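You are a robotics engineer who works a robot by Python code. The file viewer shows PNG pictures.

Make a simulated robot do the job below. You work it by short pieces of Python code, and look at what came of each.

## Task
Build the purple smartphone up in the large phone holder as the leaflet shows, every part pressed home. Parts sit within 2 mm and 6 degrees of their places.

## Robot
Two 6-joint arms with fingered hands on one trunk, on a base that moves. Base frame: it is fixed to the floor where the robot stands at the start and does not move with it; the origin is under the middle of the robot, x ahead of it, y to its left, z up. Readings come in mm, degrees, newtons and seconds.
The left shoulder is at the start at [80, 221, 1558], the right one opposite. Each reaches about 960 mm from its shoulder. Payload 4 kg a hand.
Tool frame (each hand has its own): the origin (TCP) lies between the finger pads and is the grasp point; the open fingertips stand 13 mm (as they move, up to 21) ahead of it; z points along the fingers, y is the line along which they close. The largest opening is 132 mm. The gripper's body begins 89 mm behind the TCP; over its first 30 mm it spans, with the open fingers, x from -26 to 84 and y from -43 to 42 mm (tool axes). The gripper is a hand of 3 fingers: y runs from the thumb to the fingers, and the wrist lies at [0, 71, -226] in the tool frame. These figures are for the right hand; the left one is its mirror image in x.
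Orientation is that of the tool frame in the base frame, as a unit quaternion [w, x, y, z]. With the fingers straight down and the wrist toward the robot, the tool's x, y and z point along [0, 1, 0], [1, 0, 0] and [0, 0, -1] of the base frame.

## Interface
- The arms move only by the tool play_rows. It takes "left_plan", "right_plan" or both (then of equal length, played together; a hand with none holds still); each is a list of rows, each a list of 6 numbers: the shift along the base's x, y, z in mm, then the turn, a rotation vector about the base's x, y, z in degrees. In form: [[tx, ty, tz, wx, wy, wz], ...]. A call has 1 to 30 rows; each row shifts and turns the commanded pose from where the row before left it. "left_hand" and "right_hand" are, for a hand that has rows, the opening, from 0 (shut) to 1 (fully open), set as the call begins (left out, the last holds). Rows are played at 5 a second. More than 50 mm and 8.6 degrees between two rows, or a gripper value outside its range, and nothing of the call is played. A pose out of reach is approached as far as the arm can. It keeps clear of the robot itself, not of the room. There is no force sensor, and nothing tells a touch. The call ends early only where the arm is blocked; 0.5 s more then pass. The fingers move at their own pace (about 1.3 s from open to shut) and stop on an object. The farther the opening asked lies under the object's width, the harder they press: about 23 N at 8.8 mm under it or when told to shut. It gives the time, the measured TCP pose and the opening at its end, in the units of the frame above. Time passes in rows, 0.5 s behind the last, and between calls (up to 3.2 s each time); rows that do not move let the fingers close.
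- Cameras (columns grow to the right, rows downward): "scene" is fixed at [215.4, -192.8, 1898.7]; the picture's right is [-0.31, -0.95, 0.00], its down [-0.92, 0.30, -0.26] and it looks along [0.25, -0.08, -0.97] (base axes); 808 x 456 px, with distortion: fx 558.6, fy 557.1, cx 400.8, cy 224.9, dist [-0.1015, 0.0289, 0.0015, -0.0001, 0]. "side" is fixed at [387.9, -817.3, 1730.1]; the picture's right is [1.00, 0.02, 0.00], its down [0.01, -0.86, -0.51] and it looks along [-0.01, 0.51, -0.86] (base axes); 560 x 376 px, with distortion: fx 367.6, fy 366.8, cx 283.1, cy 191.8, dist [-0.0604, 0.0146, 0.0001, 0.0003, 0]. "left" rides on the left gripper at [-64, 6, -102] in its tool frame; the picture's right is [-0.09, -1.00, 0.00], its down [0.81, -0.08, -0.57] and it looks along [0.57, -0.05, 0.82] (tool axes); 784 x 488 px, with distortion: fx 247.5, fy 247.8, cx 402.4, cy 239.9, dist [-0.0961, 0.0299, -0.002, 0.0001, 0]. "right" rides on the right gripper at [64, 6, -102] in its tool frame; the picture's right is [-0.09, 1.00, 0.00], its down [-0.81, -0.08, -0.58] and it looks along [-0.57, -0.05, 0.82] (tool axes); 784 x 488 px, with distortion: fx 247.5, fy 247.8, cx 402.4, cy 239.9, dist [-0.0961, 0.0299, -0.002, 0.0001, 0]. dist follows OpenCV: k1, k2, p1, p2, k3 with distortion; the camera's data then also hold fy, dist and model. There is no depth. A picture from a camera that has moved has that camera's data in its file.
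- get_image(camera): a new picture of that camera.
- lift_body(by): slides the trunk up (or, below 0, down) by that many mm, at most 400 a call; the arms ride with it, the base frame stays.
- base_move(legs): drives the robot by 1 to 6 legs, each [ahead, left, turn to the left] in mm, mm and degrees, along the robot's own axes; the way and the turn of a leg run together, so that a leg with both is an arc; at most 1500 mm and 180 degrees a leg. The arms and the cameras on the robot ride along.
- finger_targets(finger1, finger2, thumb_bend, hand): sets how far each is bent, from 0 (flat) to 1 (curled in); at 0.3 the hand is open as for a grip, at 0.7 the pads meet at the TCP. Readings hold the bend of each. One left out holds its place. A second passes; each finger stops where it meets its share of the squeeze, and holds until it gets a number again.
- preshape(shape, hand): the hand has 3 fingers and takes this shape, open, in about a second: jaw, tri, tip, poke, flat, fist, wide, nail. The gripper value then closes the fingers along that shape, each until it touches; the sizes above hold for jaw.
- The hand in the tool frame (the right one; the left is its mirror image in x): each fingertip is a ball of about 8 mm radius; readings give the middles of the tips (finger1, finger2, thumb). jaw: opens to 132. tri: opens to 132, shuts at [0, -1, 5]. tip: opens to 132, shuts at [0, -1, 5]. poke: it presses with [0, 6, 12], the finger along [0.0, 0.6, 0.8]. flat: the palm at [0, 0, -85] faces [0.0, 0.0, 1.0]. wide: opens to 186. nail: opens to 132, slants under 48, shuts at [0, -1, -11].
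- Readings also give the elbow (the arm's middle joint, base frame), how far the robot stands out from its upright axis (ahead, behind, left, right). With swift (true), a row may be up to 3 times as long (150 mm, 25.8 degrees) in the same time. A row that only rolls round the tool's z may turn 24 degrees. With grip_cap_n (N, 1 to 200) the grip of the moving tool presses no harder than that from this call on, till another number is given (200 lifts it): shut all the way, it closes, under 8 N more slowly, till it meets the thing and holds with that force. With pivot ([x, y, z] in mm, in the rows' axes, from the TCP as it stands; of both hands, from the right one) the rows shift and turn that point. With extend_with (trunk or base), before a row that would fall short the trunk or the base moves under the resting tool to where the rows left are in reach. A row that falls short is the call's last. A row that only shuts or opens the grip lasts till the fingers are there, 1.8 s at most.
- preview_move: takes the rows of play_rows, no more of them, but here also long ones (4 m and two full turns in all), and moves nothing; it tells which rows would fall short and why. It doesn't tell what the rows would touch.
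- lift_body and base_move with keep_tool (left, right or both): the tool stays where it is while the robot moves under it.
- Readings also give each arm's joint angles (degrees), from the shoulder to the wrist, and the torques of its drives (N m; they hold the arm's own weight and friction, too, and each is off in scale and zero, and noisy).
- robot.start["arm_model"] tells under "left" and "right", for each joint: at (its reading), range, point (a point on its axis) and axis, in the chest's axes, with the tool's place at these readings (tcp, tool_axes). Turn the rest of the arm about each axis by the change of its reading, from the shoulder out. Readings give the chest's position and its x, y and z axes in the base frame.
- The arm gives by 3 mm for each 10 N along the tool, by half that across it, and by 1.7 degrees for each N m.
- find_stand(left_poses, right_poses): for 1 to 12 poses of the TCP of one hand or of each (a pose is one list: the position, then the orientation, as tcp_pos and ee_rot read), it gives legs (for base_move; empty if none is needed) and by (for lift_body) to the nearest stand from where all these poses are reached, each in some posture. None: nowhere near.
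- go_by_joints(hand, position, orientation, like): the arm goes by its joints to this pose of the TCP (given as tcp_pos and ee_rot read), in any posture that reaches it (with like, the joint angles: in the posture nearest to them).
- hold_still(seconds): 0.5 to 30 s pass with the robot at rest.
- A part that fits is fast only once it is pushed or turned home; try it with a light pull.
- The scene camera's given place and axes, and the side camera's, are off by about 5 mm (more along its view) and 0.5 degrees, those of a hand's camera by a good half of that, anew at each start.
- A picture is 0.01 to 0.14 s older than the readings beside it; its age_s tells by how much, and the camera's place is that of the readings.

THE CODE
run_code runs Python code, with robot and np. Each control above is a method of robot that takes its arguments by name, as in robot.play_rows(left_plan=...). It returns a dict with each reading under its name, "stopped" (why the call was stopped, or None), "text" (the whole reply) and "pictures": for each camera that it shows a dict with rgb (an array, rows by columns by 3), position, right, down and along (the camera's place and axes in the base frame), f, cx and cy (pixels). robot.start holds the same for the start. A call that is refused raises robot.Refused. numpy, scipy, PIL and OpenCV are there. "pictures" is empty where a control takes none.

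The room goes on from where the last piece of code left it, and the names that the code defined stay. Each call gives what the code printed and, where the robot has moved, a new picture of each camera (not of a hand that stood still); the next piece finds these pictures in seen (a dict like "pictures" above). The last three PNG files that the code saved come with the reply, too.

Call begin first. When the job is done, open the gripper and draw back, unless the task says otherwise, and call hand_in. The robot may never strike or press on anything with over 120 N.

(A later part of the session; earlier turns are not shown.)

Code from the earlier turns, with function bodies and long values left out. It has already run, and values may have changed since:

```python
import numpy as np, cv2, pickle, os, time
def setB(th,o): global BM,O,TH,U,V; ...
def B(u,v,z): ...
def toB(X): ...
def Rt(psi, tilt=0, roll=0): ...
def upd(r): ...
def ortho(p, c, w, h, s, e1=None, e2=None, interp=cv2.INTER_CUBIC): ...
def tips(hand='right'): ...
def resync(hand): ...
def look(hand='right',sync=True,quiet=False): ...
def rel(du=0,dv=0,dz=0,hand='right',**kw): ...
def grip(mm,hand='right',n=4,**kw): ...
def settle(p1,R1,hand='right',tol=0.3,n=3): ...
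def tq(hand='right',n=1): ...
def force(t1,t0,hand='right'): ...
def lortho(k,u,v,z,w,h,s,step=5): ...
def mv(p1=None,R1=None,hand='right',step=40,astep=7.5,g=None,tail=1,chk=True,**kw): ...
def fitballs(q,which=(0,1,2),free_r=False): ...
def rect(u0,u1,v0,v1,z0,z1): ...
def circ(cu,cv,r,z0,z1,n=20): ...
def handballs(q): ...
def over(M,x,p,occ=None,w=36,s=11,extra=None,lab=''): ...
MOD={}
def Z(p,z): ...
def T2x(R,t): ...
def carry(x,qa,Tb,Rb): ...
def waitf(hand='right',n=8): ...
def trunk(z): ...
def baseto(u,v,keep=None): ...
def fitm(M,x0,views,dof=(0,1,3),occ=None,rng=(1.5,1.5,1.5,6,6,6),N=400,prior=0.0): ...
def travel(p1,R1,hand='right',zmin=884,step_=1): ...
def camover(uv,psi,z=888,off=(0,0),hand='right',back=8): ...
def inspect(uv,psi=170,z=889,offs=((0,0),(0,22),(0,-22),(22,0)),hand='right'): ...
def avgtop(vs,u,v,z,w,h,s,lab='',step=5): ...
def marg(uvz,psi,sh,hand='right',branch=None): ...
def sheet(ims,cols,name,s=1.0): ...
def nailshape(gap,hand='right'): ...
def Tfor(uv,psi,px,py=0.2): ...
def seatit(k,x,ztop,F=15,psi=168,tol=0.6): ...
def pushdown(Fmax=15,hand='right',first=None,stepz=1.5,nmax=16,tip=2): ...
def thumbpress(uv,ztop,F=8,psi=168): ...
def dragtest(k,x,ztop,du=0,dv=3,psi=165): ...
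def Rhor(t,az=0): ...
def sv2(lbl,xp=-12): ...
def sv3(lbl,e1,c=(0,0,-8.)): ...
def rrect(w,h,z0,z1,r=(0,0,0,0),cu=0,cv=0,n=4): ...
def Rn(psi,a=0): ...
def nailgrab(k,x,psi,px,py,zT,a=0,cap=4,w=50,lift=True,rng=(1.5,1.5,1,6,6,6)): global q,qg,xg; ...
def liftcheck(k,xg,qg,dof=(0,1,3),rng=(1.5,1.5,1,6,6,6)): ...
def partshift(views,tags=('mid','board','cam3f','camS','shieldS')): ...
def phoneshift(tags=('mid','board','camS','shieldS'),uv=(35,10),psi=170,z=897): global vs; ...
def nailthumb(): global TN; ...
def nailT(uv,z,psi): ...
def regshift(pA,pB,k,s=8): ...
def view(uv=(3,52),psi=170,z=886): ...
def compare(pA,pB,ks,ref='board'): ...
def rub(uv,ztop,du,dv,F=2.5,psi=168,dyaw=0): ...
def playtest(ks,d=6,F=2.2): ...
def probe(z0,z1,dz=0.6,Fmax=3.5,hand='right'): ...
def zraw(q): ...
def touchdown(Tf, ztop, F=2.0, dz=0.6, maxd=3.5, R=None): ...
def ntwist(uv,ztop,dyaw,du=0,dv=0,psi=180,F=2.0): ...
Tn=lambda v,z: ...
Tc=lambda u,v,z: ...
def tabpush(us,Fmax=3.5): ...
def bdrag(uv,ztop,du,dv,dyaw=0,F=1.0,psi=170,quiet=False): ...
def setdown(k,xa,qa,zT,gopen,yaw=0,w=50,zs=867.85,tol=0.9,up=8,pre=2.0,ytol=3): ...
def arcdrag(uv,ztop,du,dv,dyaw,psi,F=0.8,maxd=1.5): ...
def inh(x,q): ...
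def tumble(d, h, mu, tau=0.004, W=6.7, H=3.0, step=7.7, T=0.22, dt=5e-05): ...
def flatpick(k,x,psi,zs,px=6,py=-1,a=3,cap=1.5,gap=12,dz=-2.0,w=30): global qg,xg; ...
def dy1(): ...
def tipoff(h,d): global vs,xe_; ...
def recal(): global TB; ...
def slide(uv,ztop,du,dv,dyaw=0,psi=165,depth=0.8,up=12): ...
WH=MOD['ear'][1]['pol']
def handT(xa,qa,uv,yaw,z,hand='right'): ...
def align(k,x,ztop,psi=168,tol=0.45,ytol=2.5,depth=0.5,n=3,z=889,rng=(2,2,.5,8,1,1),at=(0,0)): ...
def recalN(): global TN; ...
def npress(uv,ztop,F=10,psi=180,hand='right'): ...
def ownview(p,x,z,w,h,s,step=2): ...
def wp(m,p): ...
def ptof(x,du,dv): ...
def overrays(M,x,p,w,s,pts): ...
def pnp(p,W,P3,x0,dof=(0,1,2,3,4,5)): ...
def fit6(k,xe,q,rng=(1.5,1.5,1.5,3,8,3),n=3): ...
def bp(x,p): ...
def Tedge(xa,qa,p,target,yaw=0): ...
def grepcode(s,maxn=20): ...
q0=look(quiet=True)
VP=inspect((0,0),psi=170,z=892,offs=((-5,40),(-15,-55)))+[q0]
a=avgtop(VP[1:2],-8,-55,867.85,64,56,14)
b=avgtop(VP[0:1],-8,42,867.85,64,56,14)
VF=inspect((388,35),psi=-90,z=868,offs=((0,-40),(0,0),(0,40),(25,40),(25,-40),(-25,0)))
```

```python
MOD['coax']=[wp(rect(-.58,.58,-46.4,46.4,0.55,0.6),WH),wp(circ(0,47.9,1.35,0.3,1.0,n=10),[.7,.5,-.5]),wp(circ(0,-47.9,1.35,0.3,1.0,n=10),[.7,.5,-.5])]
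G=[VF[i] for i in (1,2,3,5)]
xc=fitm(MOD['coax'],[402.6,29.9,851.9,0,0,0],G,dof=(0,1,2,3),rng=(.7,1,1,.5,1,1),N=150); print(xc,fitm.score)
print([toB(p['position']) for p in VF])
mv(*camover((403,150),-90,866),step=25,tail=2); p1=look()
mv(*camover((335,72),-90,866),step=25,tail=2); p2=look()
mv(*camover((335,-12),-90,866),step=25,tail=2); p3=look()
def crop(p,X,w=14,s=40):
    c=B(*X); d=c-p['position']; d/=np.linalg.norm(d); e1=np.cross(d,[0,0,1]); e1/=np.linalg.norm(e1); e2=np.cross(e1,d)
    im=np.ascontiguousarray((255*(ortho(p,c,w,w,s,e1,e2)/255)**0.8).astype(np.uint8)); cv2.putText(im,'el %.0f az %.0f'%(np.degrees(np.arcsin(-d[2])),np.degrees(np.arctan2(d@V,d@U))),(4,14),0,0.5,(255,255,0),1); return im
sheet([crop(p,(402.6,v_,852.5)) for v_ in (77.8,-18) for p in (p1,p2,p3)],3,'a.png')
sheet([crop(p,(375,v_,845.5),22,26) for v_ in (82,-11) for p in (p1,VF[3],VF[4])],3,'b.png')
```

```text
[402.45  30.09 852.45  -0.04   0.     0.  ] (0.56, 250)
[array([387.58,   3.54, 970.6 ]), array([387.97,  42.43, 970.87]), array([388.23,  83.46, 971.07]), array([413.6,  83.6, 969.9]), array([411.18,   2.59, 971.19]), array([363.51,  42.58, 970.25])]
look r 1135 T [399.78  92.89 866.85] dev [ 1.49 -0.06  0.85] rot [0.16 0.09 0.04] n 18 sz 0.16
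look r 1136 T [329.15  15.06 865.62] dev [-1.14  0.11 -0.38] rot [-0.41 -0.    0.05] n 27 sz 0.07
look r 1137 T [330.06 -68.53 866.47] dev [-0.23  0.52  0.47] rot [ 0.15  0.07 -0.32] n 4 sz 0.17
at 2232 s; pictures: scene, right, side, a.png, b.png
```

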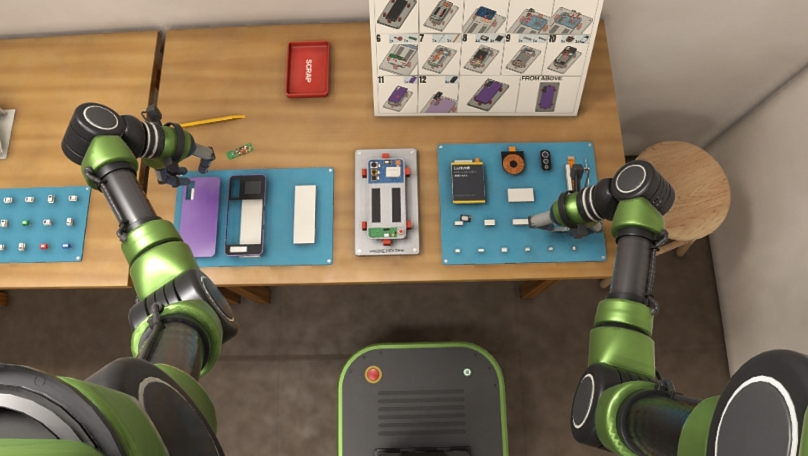

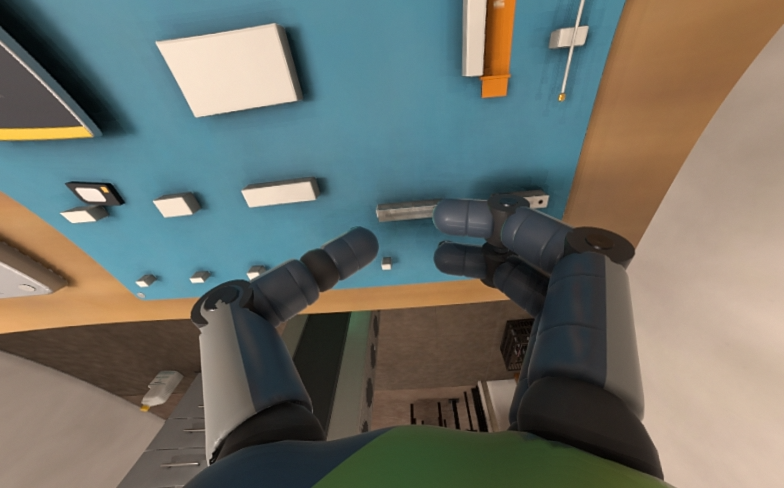

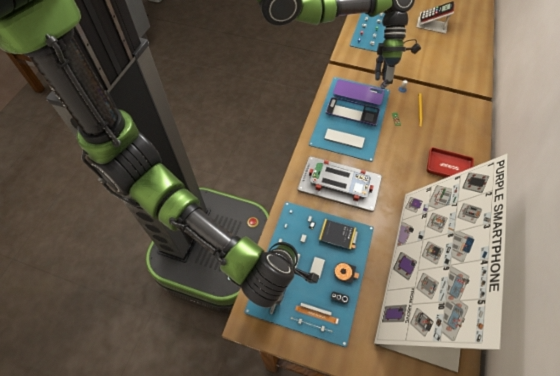

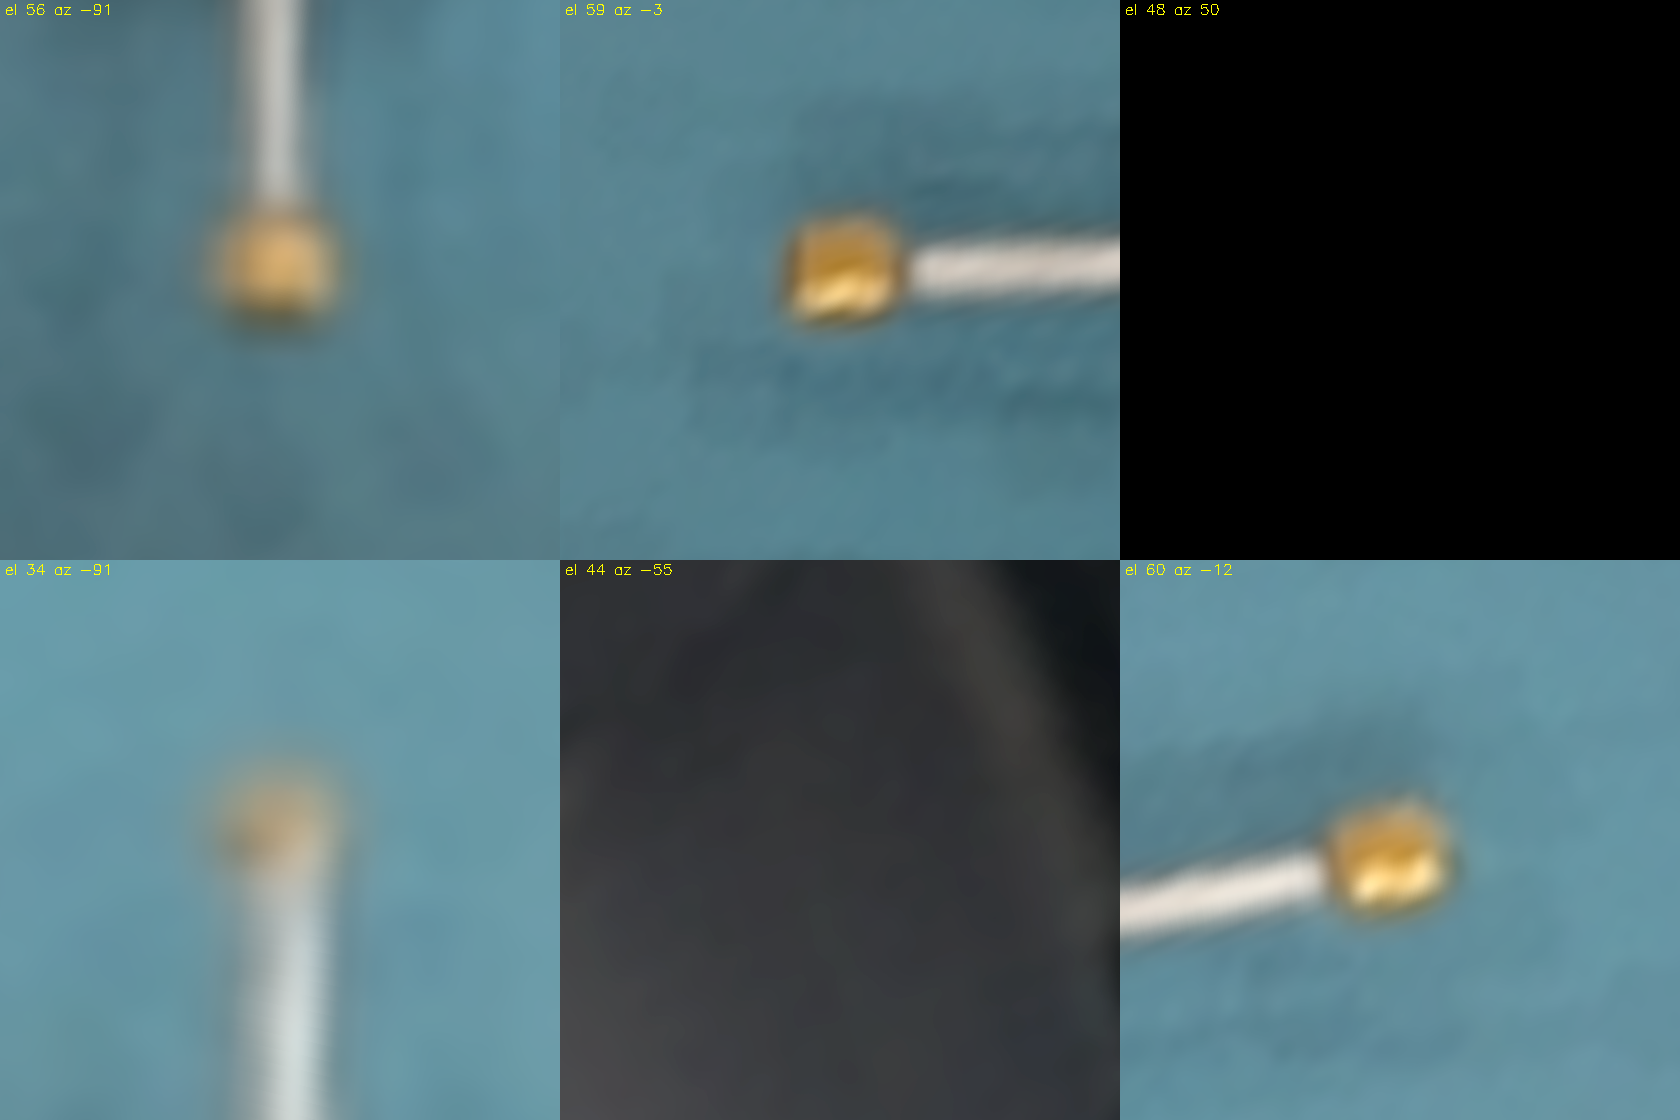

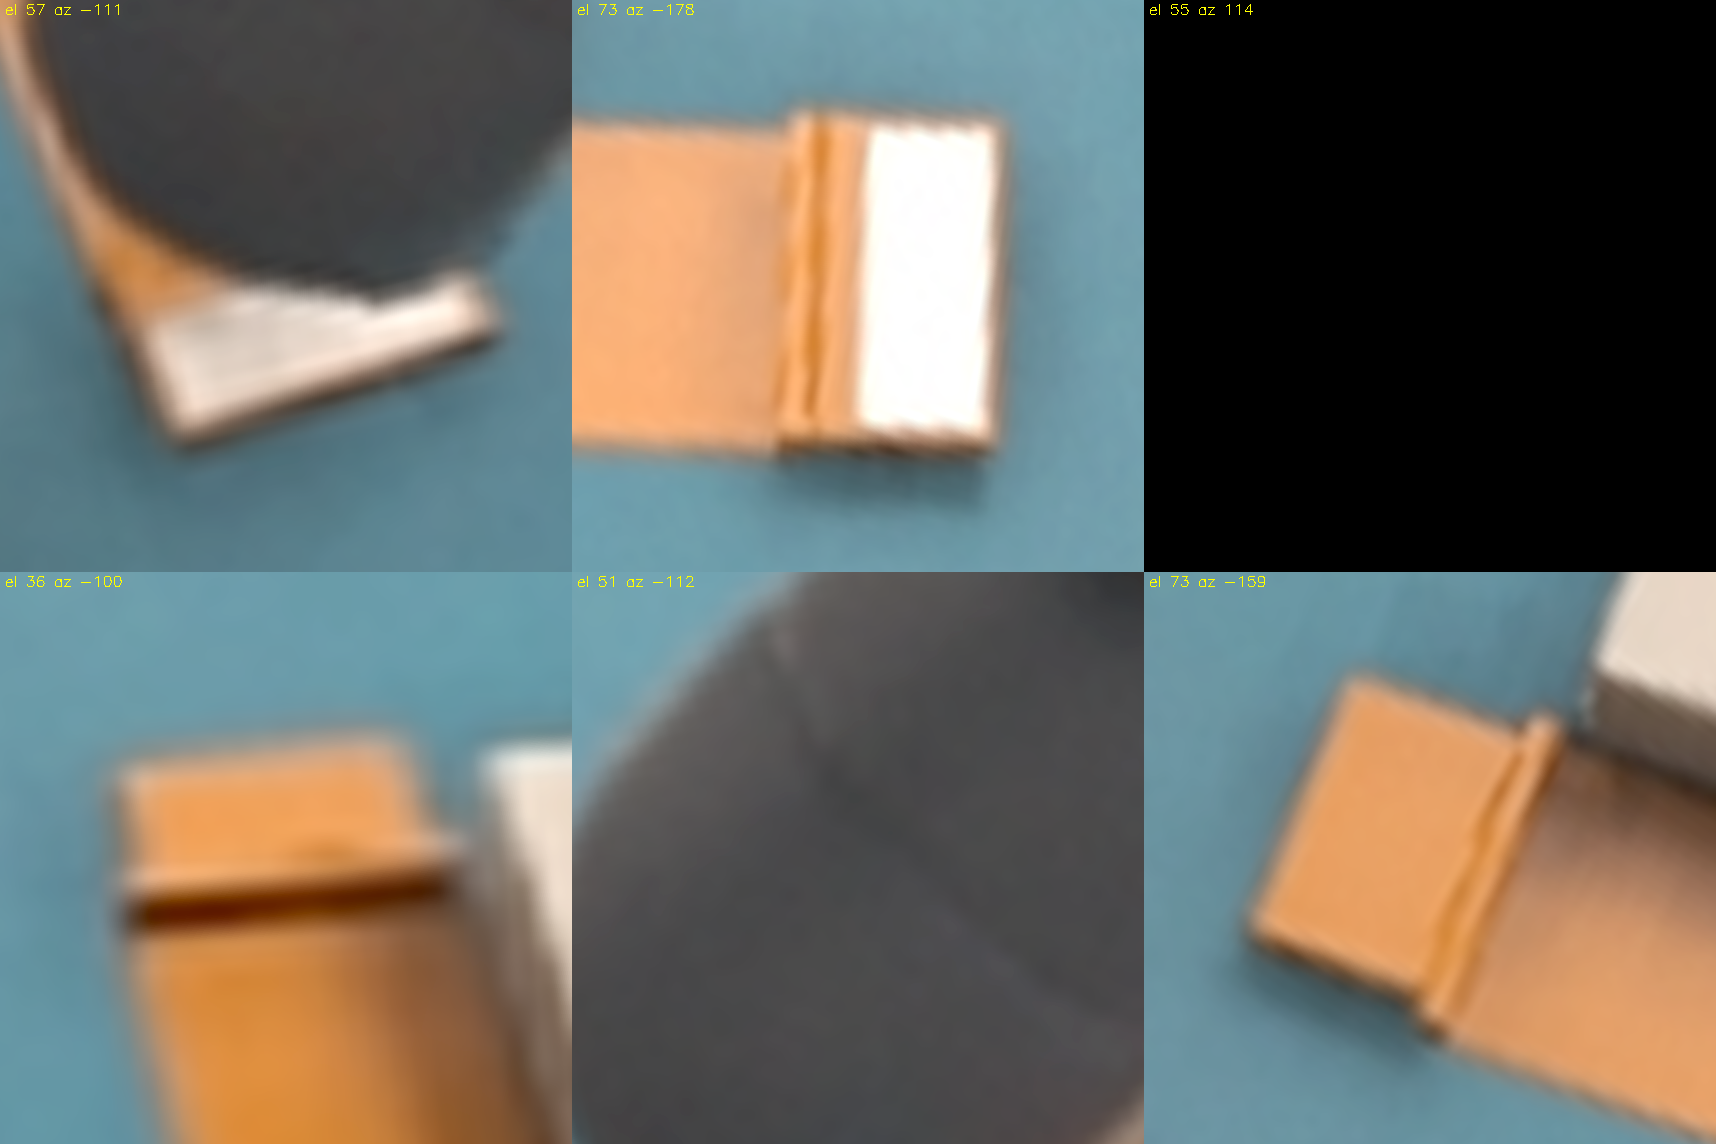

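```python
MOD['coax']=[wp(rect(-.58,.58,-46.4,46.4,1.1,1.11),WH),wp(rrect(2.6,3,0.9,1.5,r=(.7,)*4,cv=47.9,n=2),[.7,.5,-.5]),wp(rrect(2.6,3,0.9,1.5,r=(.7,)*4,cv=-47.9,n=2),[.7,.5,-.5])]
x=fitm(MOD['coax'],[402.5,30,851.9,0,0,0],G+[p1,p2,p3],dof=(0,1,2,3),occ='own',rng=(.5,.5,.5,.3,1,1),N=100); print(x,fitm.score)
grip(10,n=4,grip_cap_n=10); tips()
R=Rn(-90,-3); Tp=Tfor(x,-90,0,0.3)
mv(Z(Tp,866),R,step=25,tail=2); look(); mv(Z(Tp,853),R,step=5,tail=2); q=look()
hb=handballs(q); hb2=np.array([np.r_[toB(b[:3]),b[3]] for b in hb]); print(np.round(hb2[np.argsort(hb2[:,2]-hb2[:,3])[:14]],1))
x=fitm(MOD['coax'],x,[q],occ='own',rng=(.5,.5,.5,.3,1,1),N=60); print(x,fitm.score)
sheet([over(MOD['coax'],x,q,handballs(q),w=130,s=8)],1,'a.png')
```

```text
[402.45  30.07 851.61  -0.21   0.     0.  ] (0.62, 374)
nail 9.8 [[12.1, 13.5, -11.4], [-11.7, 12.7, -11.0], [0.0, -13.9, -11.9]] [0.72, 0.72, 0.54]
look r 1138 T [402.23  29.38 865.74] dev [ 0.07 -0.69 -0.26] rot [ 0.12 -0.1   0.11] n 17 sz 0.10
look r 1139 T [403.14  30.07 853.59] dev [ 0.99 -0.    0.59] rot [ 0.08 -0.08  0.13] n 13 sz 0.11
[[388.6  30.  864.7   9.2]
 [415.3  18.4 865.2   8.2]
 [386.2  30.  866.3   9.2]
 [416.   42.2 865.7   8.2]
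 [418.6  18.4 865.9   8.2]
 [419.3  42.2 866.4   8.2]
 [422.   18.4 866.5   8.2]
 [383.8  30.  867.8   9.2]
 [422.7  42.2 867.1   8.2]
 [425.4  18.4 867.2   8.2]
 [438.8  18.4 869.8  10.5]
 [426.1  42.2 867.7   8.2]
 [428.7  18.4 867.8   8.2]
 [439.5  42.2 870.4  10.5]]
[402.45  29.72 851.61  -0.04   0.     0.  ] (0.63, 79)
at 2236 s; pictures: scene, right, side, a.png
```

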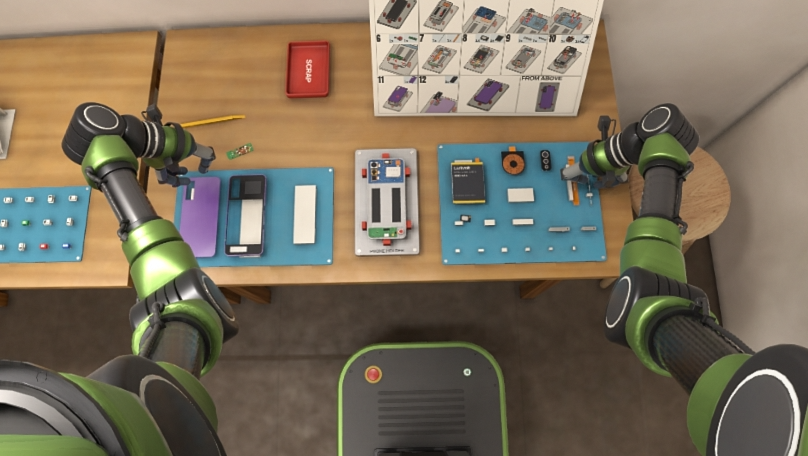

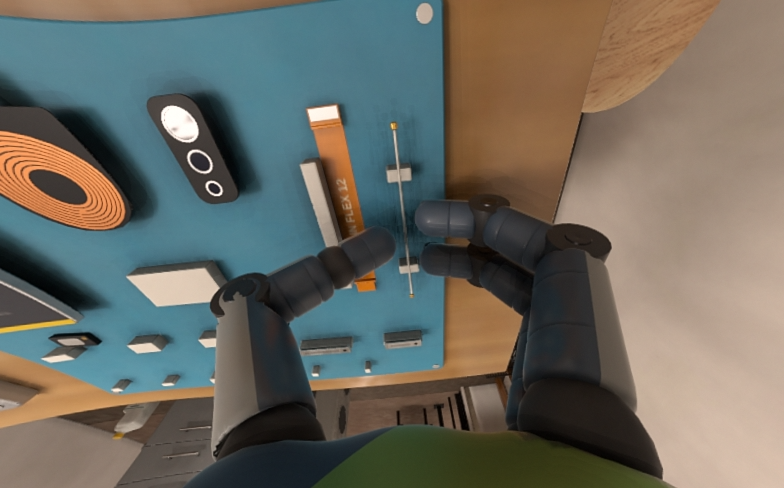

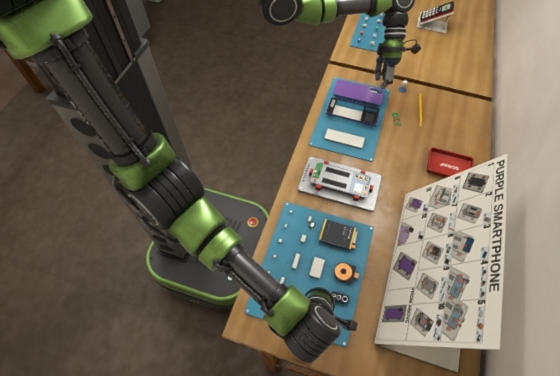

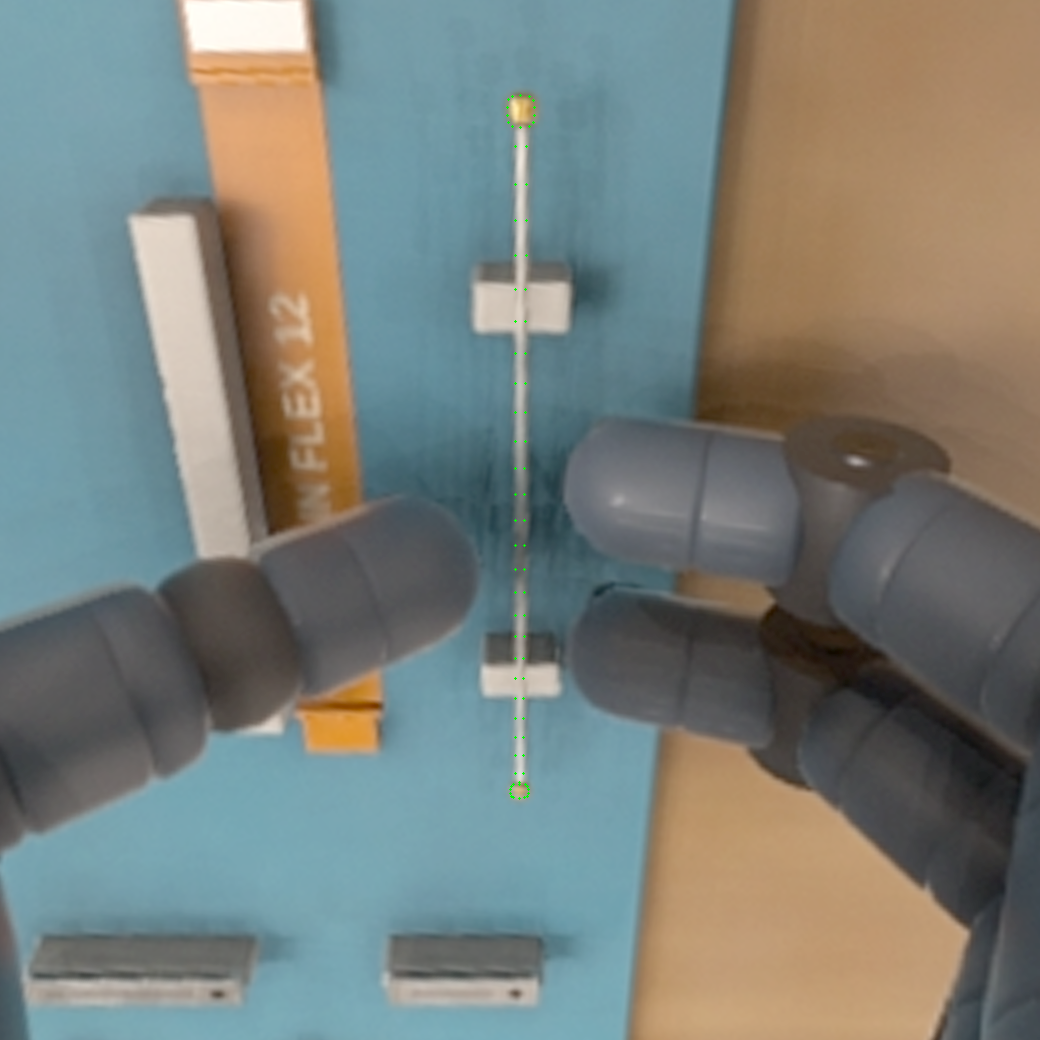

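```python
R=Rn(-90,-1); Tp=Tfor(x,-90,0,0.2)
mv(Z(Tp,847),R,step=3,tail=2); look(quiet=True); t0=tq(); q=settle(Z(Tp,844.4),R,tol=0.3,n=4); print(force(tq(),t0))
def knobs(x,p,w=12,s=25):
    return [crop(p,toB(bp(x,(0,v_,1.1))),w,s) for v_ in (47.9,-47.9)]
k0=knobs(x,q)
grip(0,n=8,grip_cap_n=1.5); waitf(); q=look(sync=False); qg=q
xg=fitm(MOD['coax'],x,[q],occ='own',rng=(1.5,.5,.5,2,1,1),N=100); print(xg,fitm.score); k1=knobs(xg,q); im1=over(MOD['coax'],xg,q,handballs(q),w=120,s=7.5)
rel(dz=2,step=1,tail=1); q=look(quiet=True); tips()
xe=carry(xg,qg,q['T'],q['R']); xh=fitm(MOD['coax'],xe,[q],occ='own',rng=(1,.5,.5,2,1,1),N=100); print(xe,xh,fitm.score); k2=knobs(xh,q)
sheet([im1,over(MOD['coax'],xh,q,handballs(q),w=120,s=7.5)],2,'a.png'); sheet(k0+k1+k2,6,'b.png')
```

```text
settle r 1141 T [402.39  30.05 844.58] err [0.15 0.33 0.18] rot [-0.07  0.17 -0.35] n 9 it 0
[-0.1  0.6 -0.4]
nail 0.2 [[11.9, 7.0, -10.9], [-11.3, 8.1, -11.9], [0.3, -8.2, -11.0]] [0.75, 0.75, 0.59]
look r 1142 T [402.17  29.92 844.6 ] dev [-0.22 -0.13  0.02] rot [-0.03 -0.03  0.07] n 10 sz 0.16
[401.74  29.82 851.61   1.35   0.     0.  ] (0.61, 66)
nail 0.2 [[11.9, 7.0, -10.9], [-11.3, 8.1, -11.9], [0.3, -8.2, -11.0]] [0.75, 0.75, 0.59]
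[401.49  30.03 853.28   1.38  -0.01  -0.02] [401.36  31.18 853.28   2.15  -0.01  -0.02] (0.57, 68)
at 2242 s; pictures: scene, right, side, a.png, b.png
```

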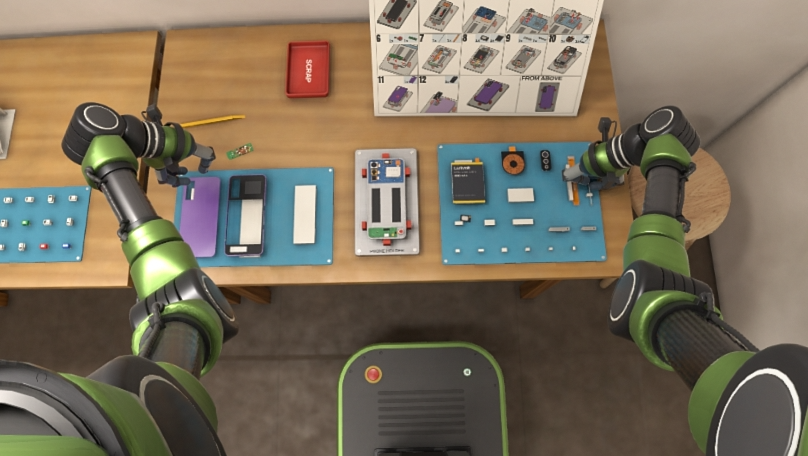

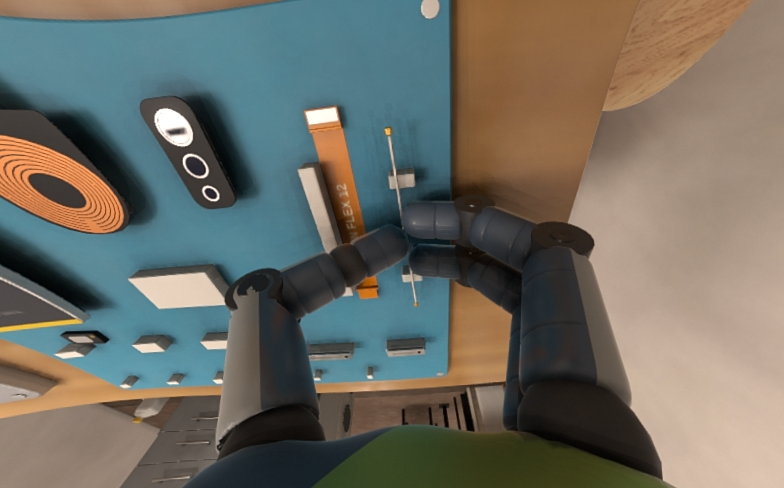

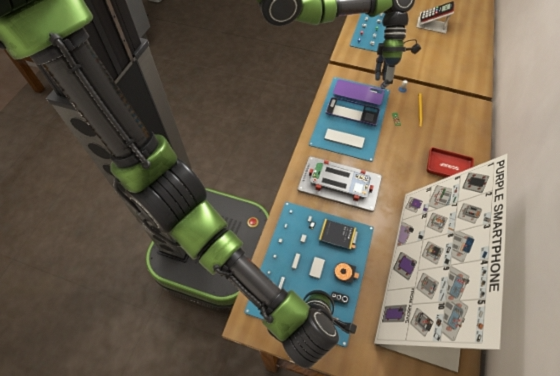

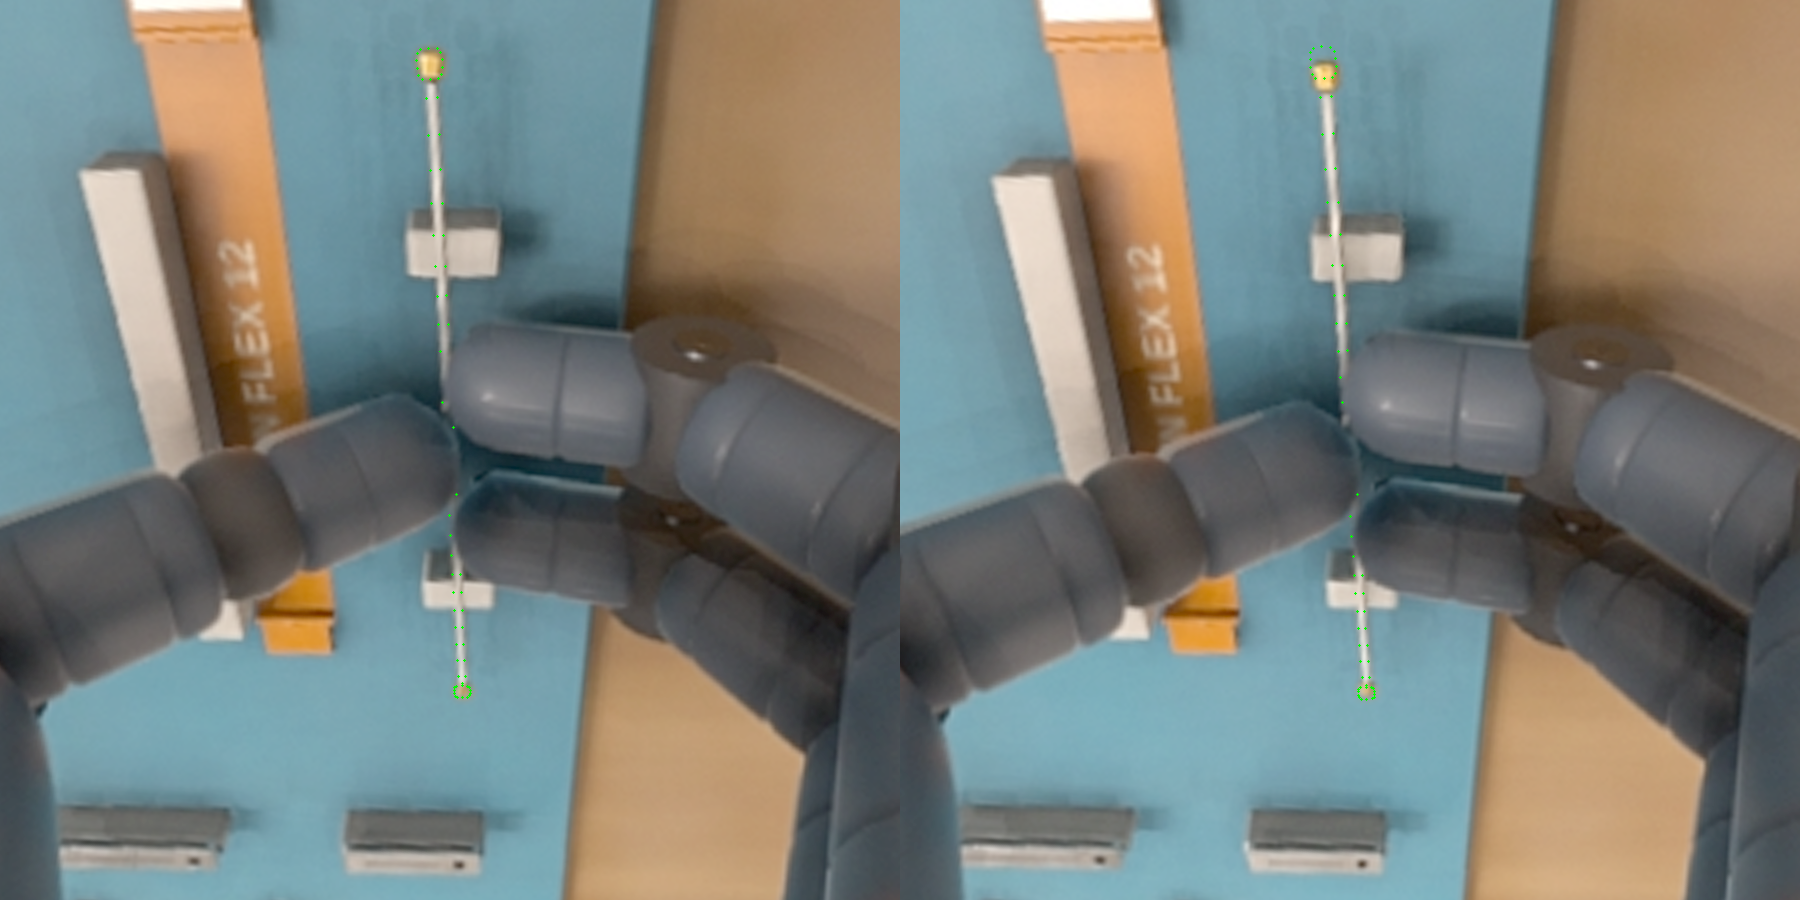

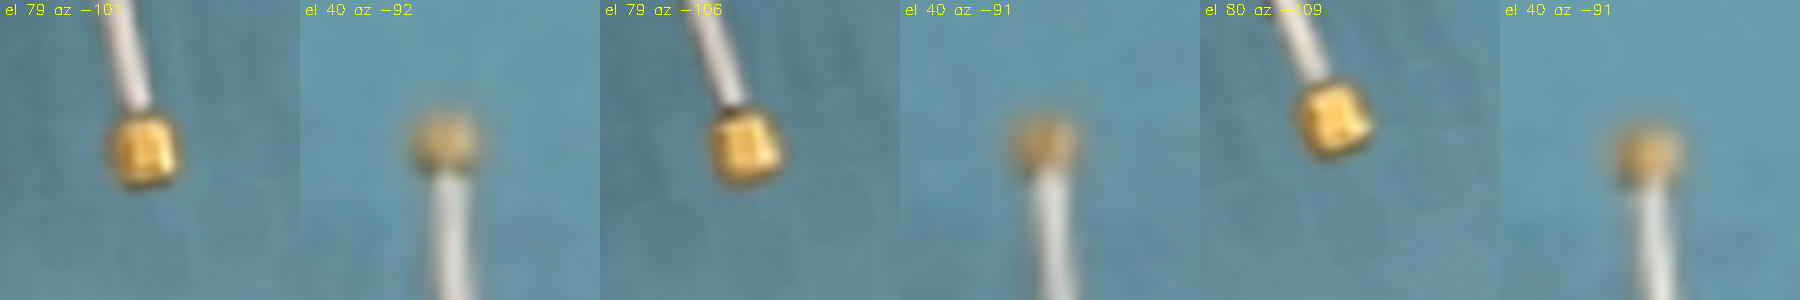

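```python
q1=q; rel(dz=8,step=2,tail=2); q=look(quiet=True); tips()
xe=carry(xg,qg,q['T'],q['R']); xh=fitm(MOD['coax'],xe,[q],occ='own',rng=(.6,.4,.5,1,1,1),N=100); print(xe,xh,fitm.score)
a,b,c=[cv2.resize(p['rgb'][110:320,360:440],None,fx=5,fy=5,interpolation=cv2.INTER_CUBIC) for p in (qg,q1,q)]
sheet([a,b,c],3,'a.png')
```

```text
nail 0.2 [[11.9, 7.0, -10.9], [-12.6, 7.1, -12.5], [0.3, -8.2, -11.0]] [0.75, 0.75, 0.59]
[401.86  29.99 861.33   1.36  -0.01  -0.  ] [401.92  29.21 861.33   4.23  -0.01  -0.  ] (0.51, 64)
at 2243 s; pictures: scene, right, side, a.png
```

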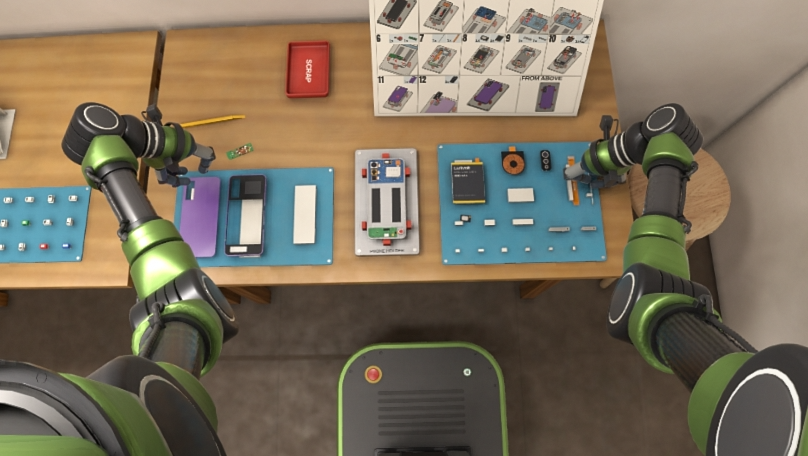

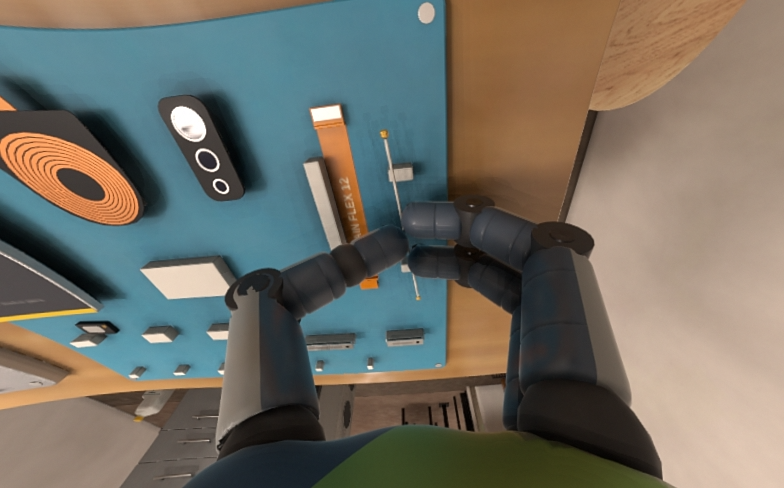

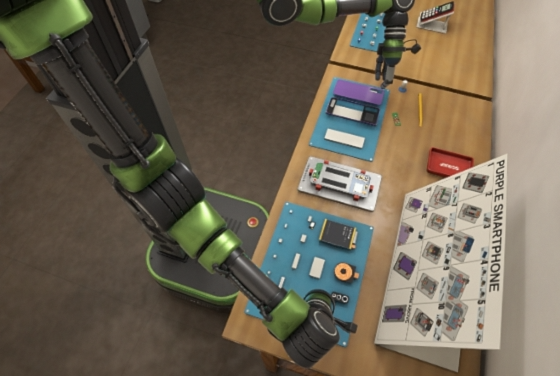

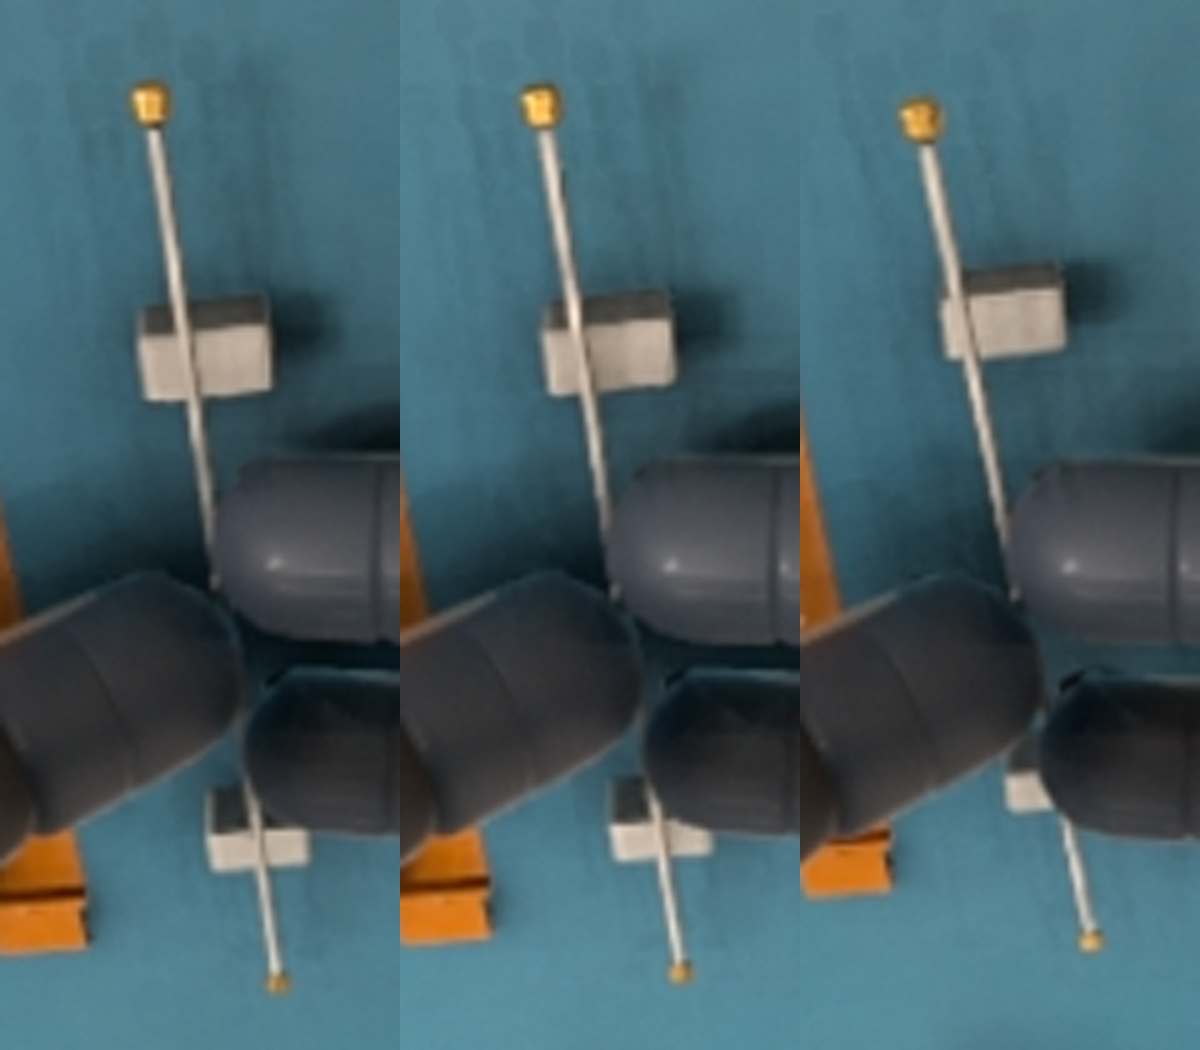

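```python
mv(Z(Tp,845.4)+U*0.5,R,step=3,tail=2); q1=look(quiet=True); tips()
grip(8,n=5); tips(); q=look(quiet=True)
x=fitm(MOD['coax'],xg,[q],occ='own',rng=(2,2,.5,4,1,1),N=600); print(x,fitm.score)
a,b=[cv2.resize(p['rgb'][110:320,360:440],None,fx=5,fy=5,interpolation=cv2.INTER_CUBIC) for p in (q1,q)]
sheet([a,b],2,'a.png')
```

```text
nail 0.2 [[12.2, 5.4, -12.1], [-12.0, 7.3, -11.0], [0.3, -8.2, -11.0]] [0.75, 0.75, 0.59]
nail 8.6 [[12.3, 11.9, -11.3], [-11.2, 11.7, -11.6], [-0.4, -12.9, -12.2]] [0.73, 0.73, 0.55]
[401.84  30.05 851.61   1.57   0.     0.  ] (0.67, 79)
at 2246 s; pictures: scene, right, side, a.png
```

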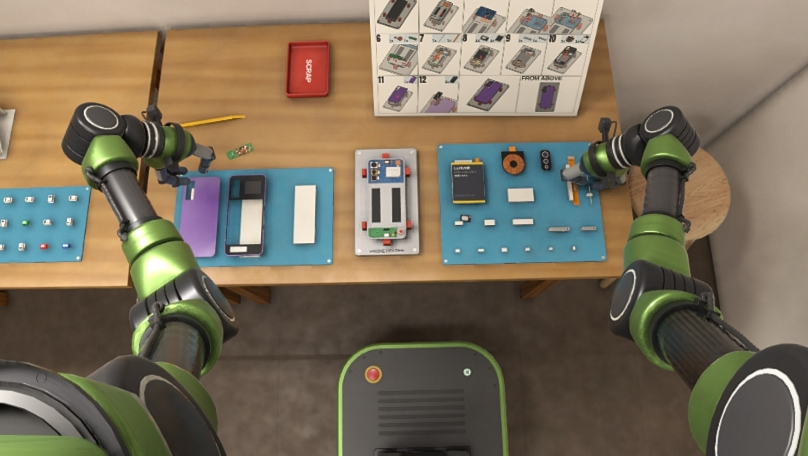

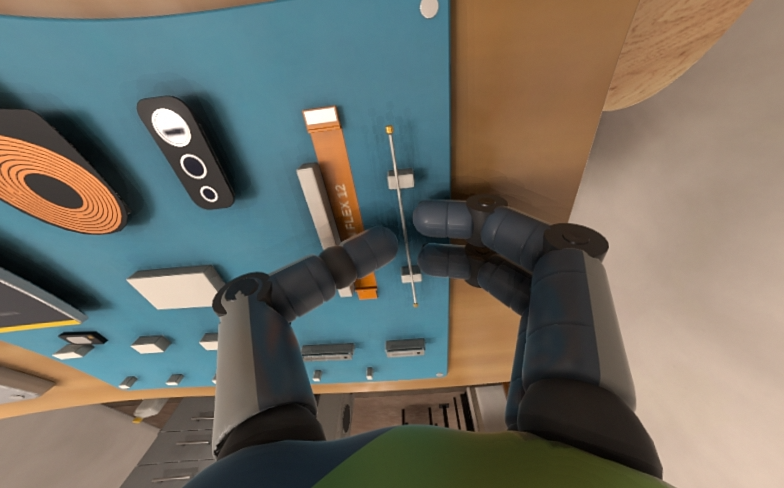

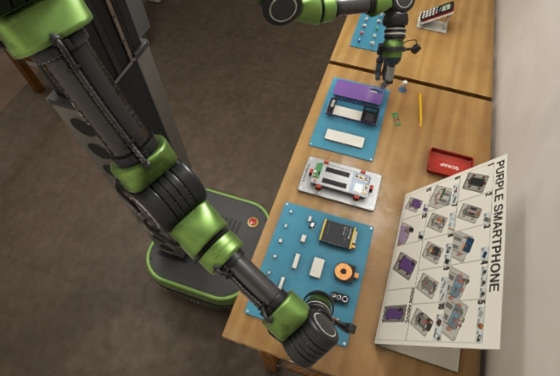

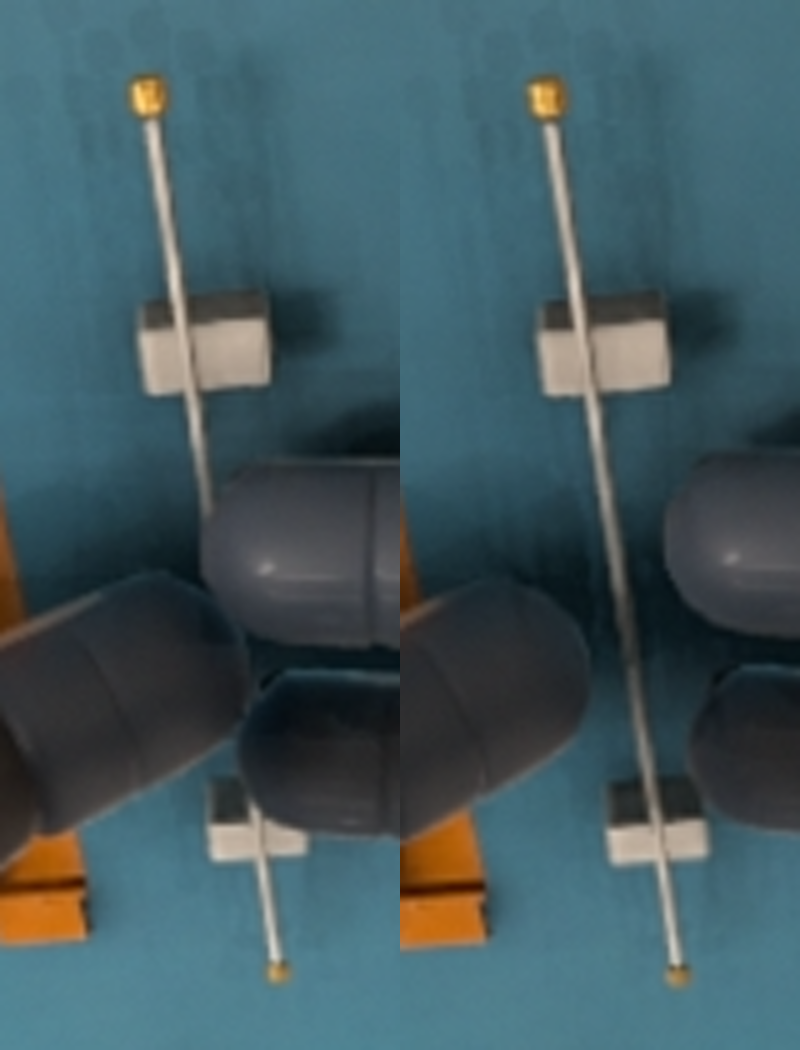

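```python
xc=x.copy()
rel(dz=30,step=10)
for sh in ((200,-478,1500),(230,-478,1480),(260,-478,1480),(230,-478,1450),(260,-478,1450),(230,-450,1500),(260,-450,1500)):
    print(sh,[marg(p,psi,sh) for p,psi in (((396,30,857),175.7),((396,30,895),175.7),((-39,-15,882),174),((-39,-15,897),174),((-90,-15,892),170))])
```

```text
(200, -478, 1500) [(3, -168, 91), (3, -169, 98), (46, -105, 48), (48, -108, 52), (16, -90, 18)]
(230, -478, 1480) [(9, -163, 95), (7, -164, 101), (41, -104, 42), (45, -106, 47), None]
(260, -478, 1480) [(14, -157, 94), (12, -159, 100), (22, -96, 23), (30, -100, 32), None]
(230, -478, 1450) [(8, -164, 100), (6, -165, 105), (45, -108, 50), (42, -110, 54), (22, -95, 23)]
(260, -478, 1450) [(13, -159, 99), (11, -160, 105), (36, -103, 38), (41, -106, 43), None]
(230, -450, 1500) [(10, -161, 95), (9, -163, 102), (41, -101, 43), (46, -103, 47), None]
(260, -450, 1500) [(17, -155, 94), (15, -157, 101), (23, -93, 25), (32, -97, 33), None]
at 2247 s; pictures: scene, right, side
```

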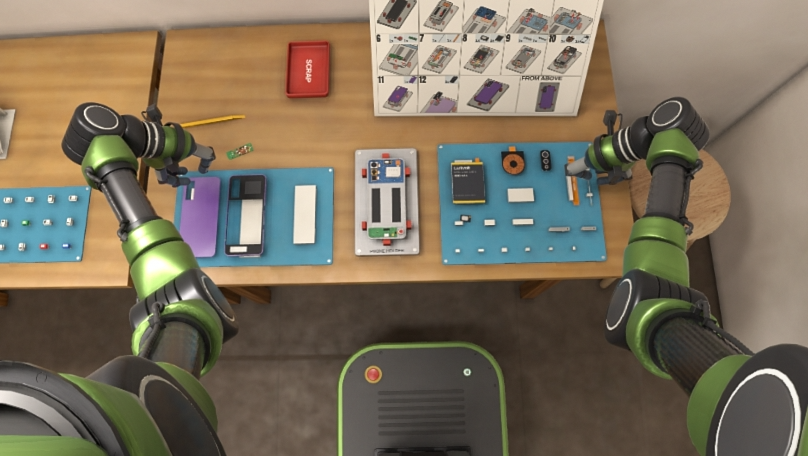

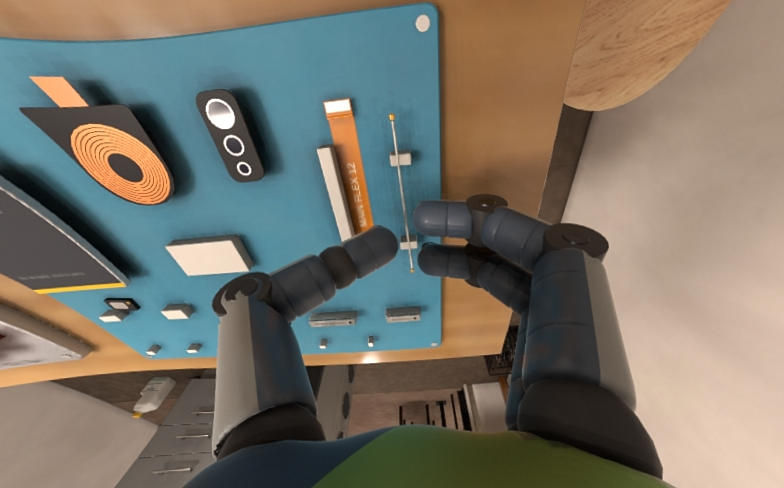

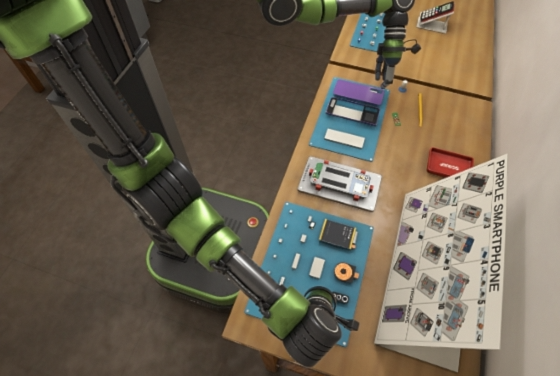

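```python
mv(B(330,0,915),Rt(-90),step=30); upd(robot.preshape(shape='jaw',hand='right')); grip(60,n=1,grip_cap_n=10)
rel(du=60,hand='left',step=30)
baseto(230,-478,keep='both'); trunk(1490)
travel(B(380,30,905),Rt(175)); resync('right'); grip(110,n=6); waitf(); q=look()
psi=180+xc[3]-np.degrees(np.arctan2(12,116.2)); R=Rt(psi); Tp=Tfor(xc,psi,6,0); print(psi)
mv(Z(Tp,872),R,step=10,tail=2); q=look(); fitballs(q); print(q['ft'],q['fw'],q['fsc'])
x=fitm(MOD['coax'],xc,[q],occ='own',rng=(.5,.5,.5,.5,1,1),N=60); print(x,fitm.score)
sheet([over(MOD['coax'],x,q,handballs(q),w=170,s=7)],1,'a.png')
```

```text
chest [ 227.18 -478.   1553.8 ]
chest [ 228.7  -479.21 1491.3 ]
jaw 110.2 [[12.7, 64.0, 5.2], [-12.1, 62.4, 5.8], [-0.4, -64.8, 3.6]] [0.37, 0.37, 0.37]
look r 1147 T [379.76  30.21 903.94] dev [-0.64 -0.67  0.77] rot [-0.04  0.05  0.26] n 16 sz 0.11
175.67498142043473
look r 1148 T [396.41  29.52 872.5 ] dev [ 0.55 -0.99  0.5 ] rot [ 0.03 -0.36 -0.51] n 7 sz 0.10
[[ 12.    62.6    3.75]
 [-12.    63.2    6.45]
 [  0.   -63.4    4.45]] [[403.12 -33.87 868.76]
 [379.17 -32.44 865.91]
 [401.78  92.69 868.12]] [(0.52, 7.7), (0.91, 7.7), (0.84, 8.7)]
[401.62  29.79 851.61   1.67   0.     0.  ] (0.62, 80)
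at 2272 s; pictures: scene, right, left, side, a.png
```

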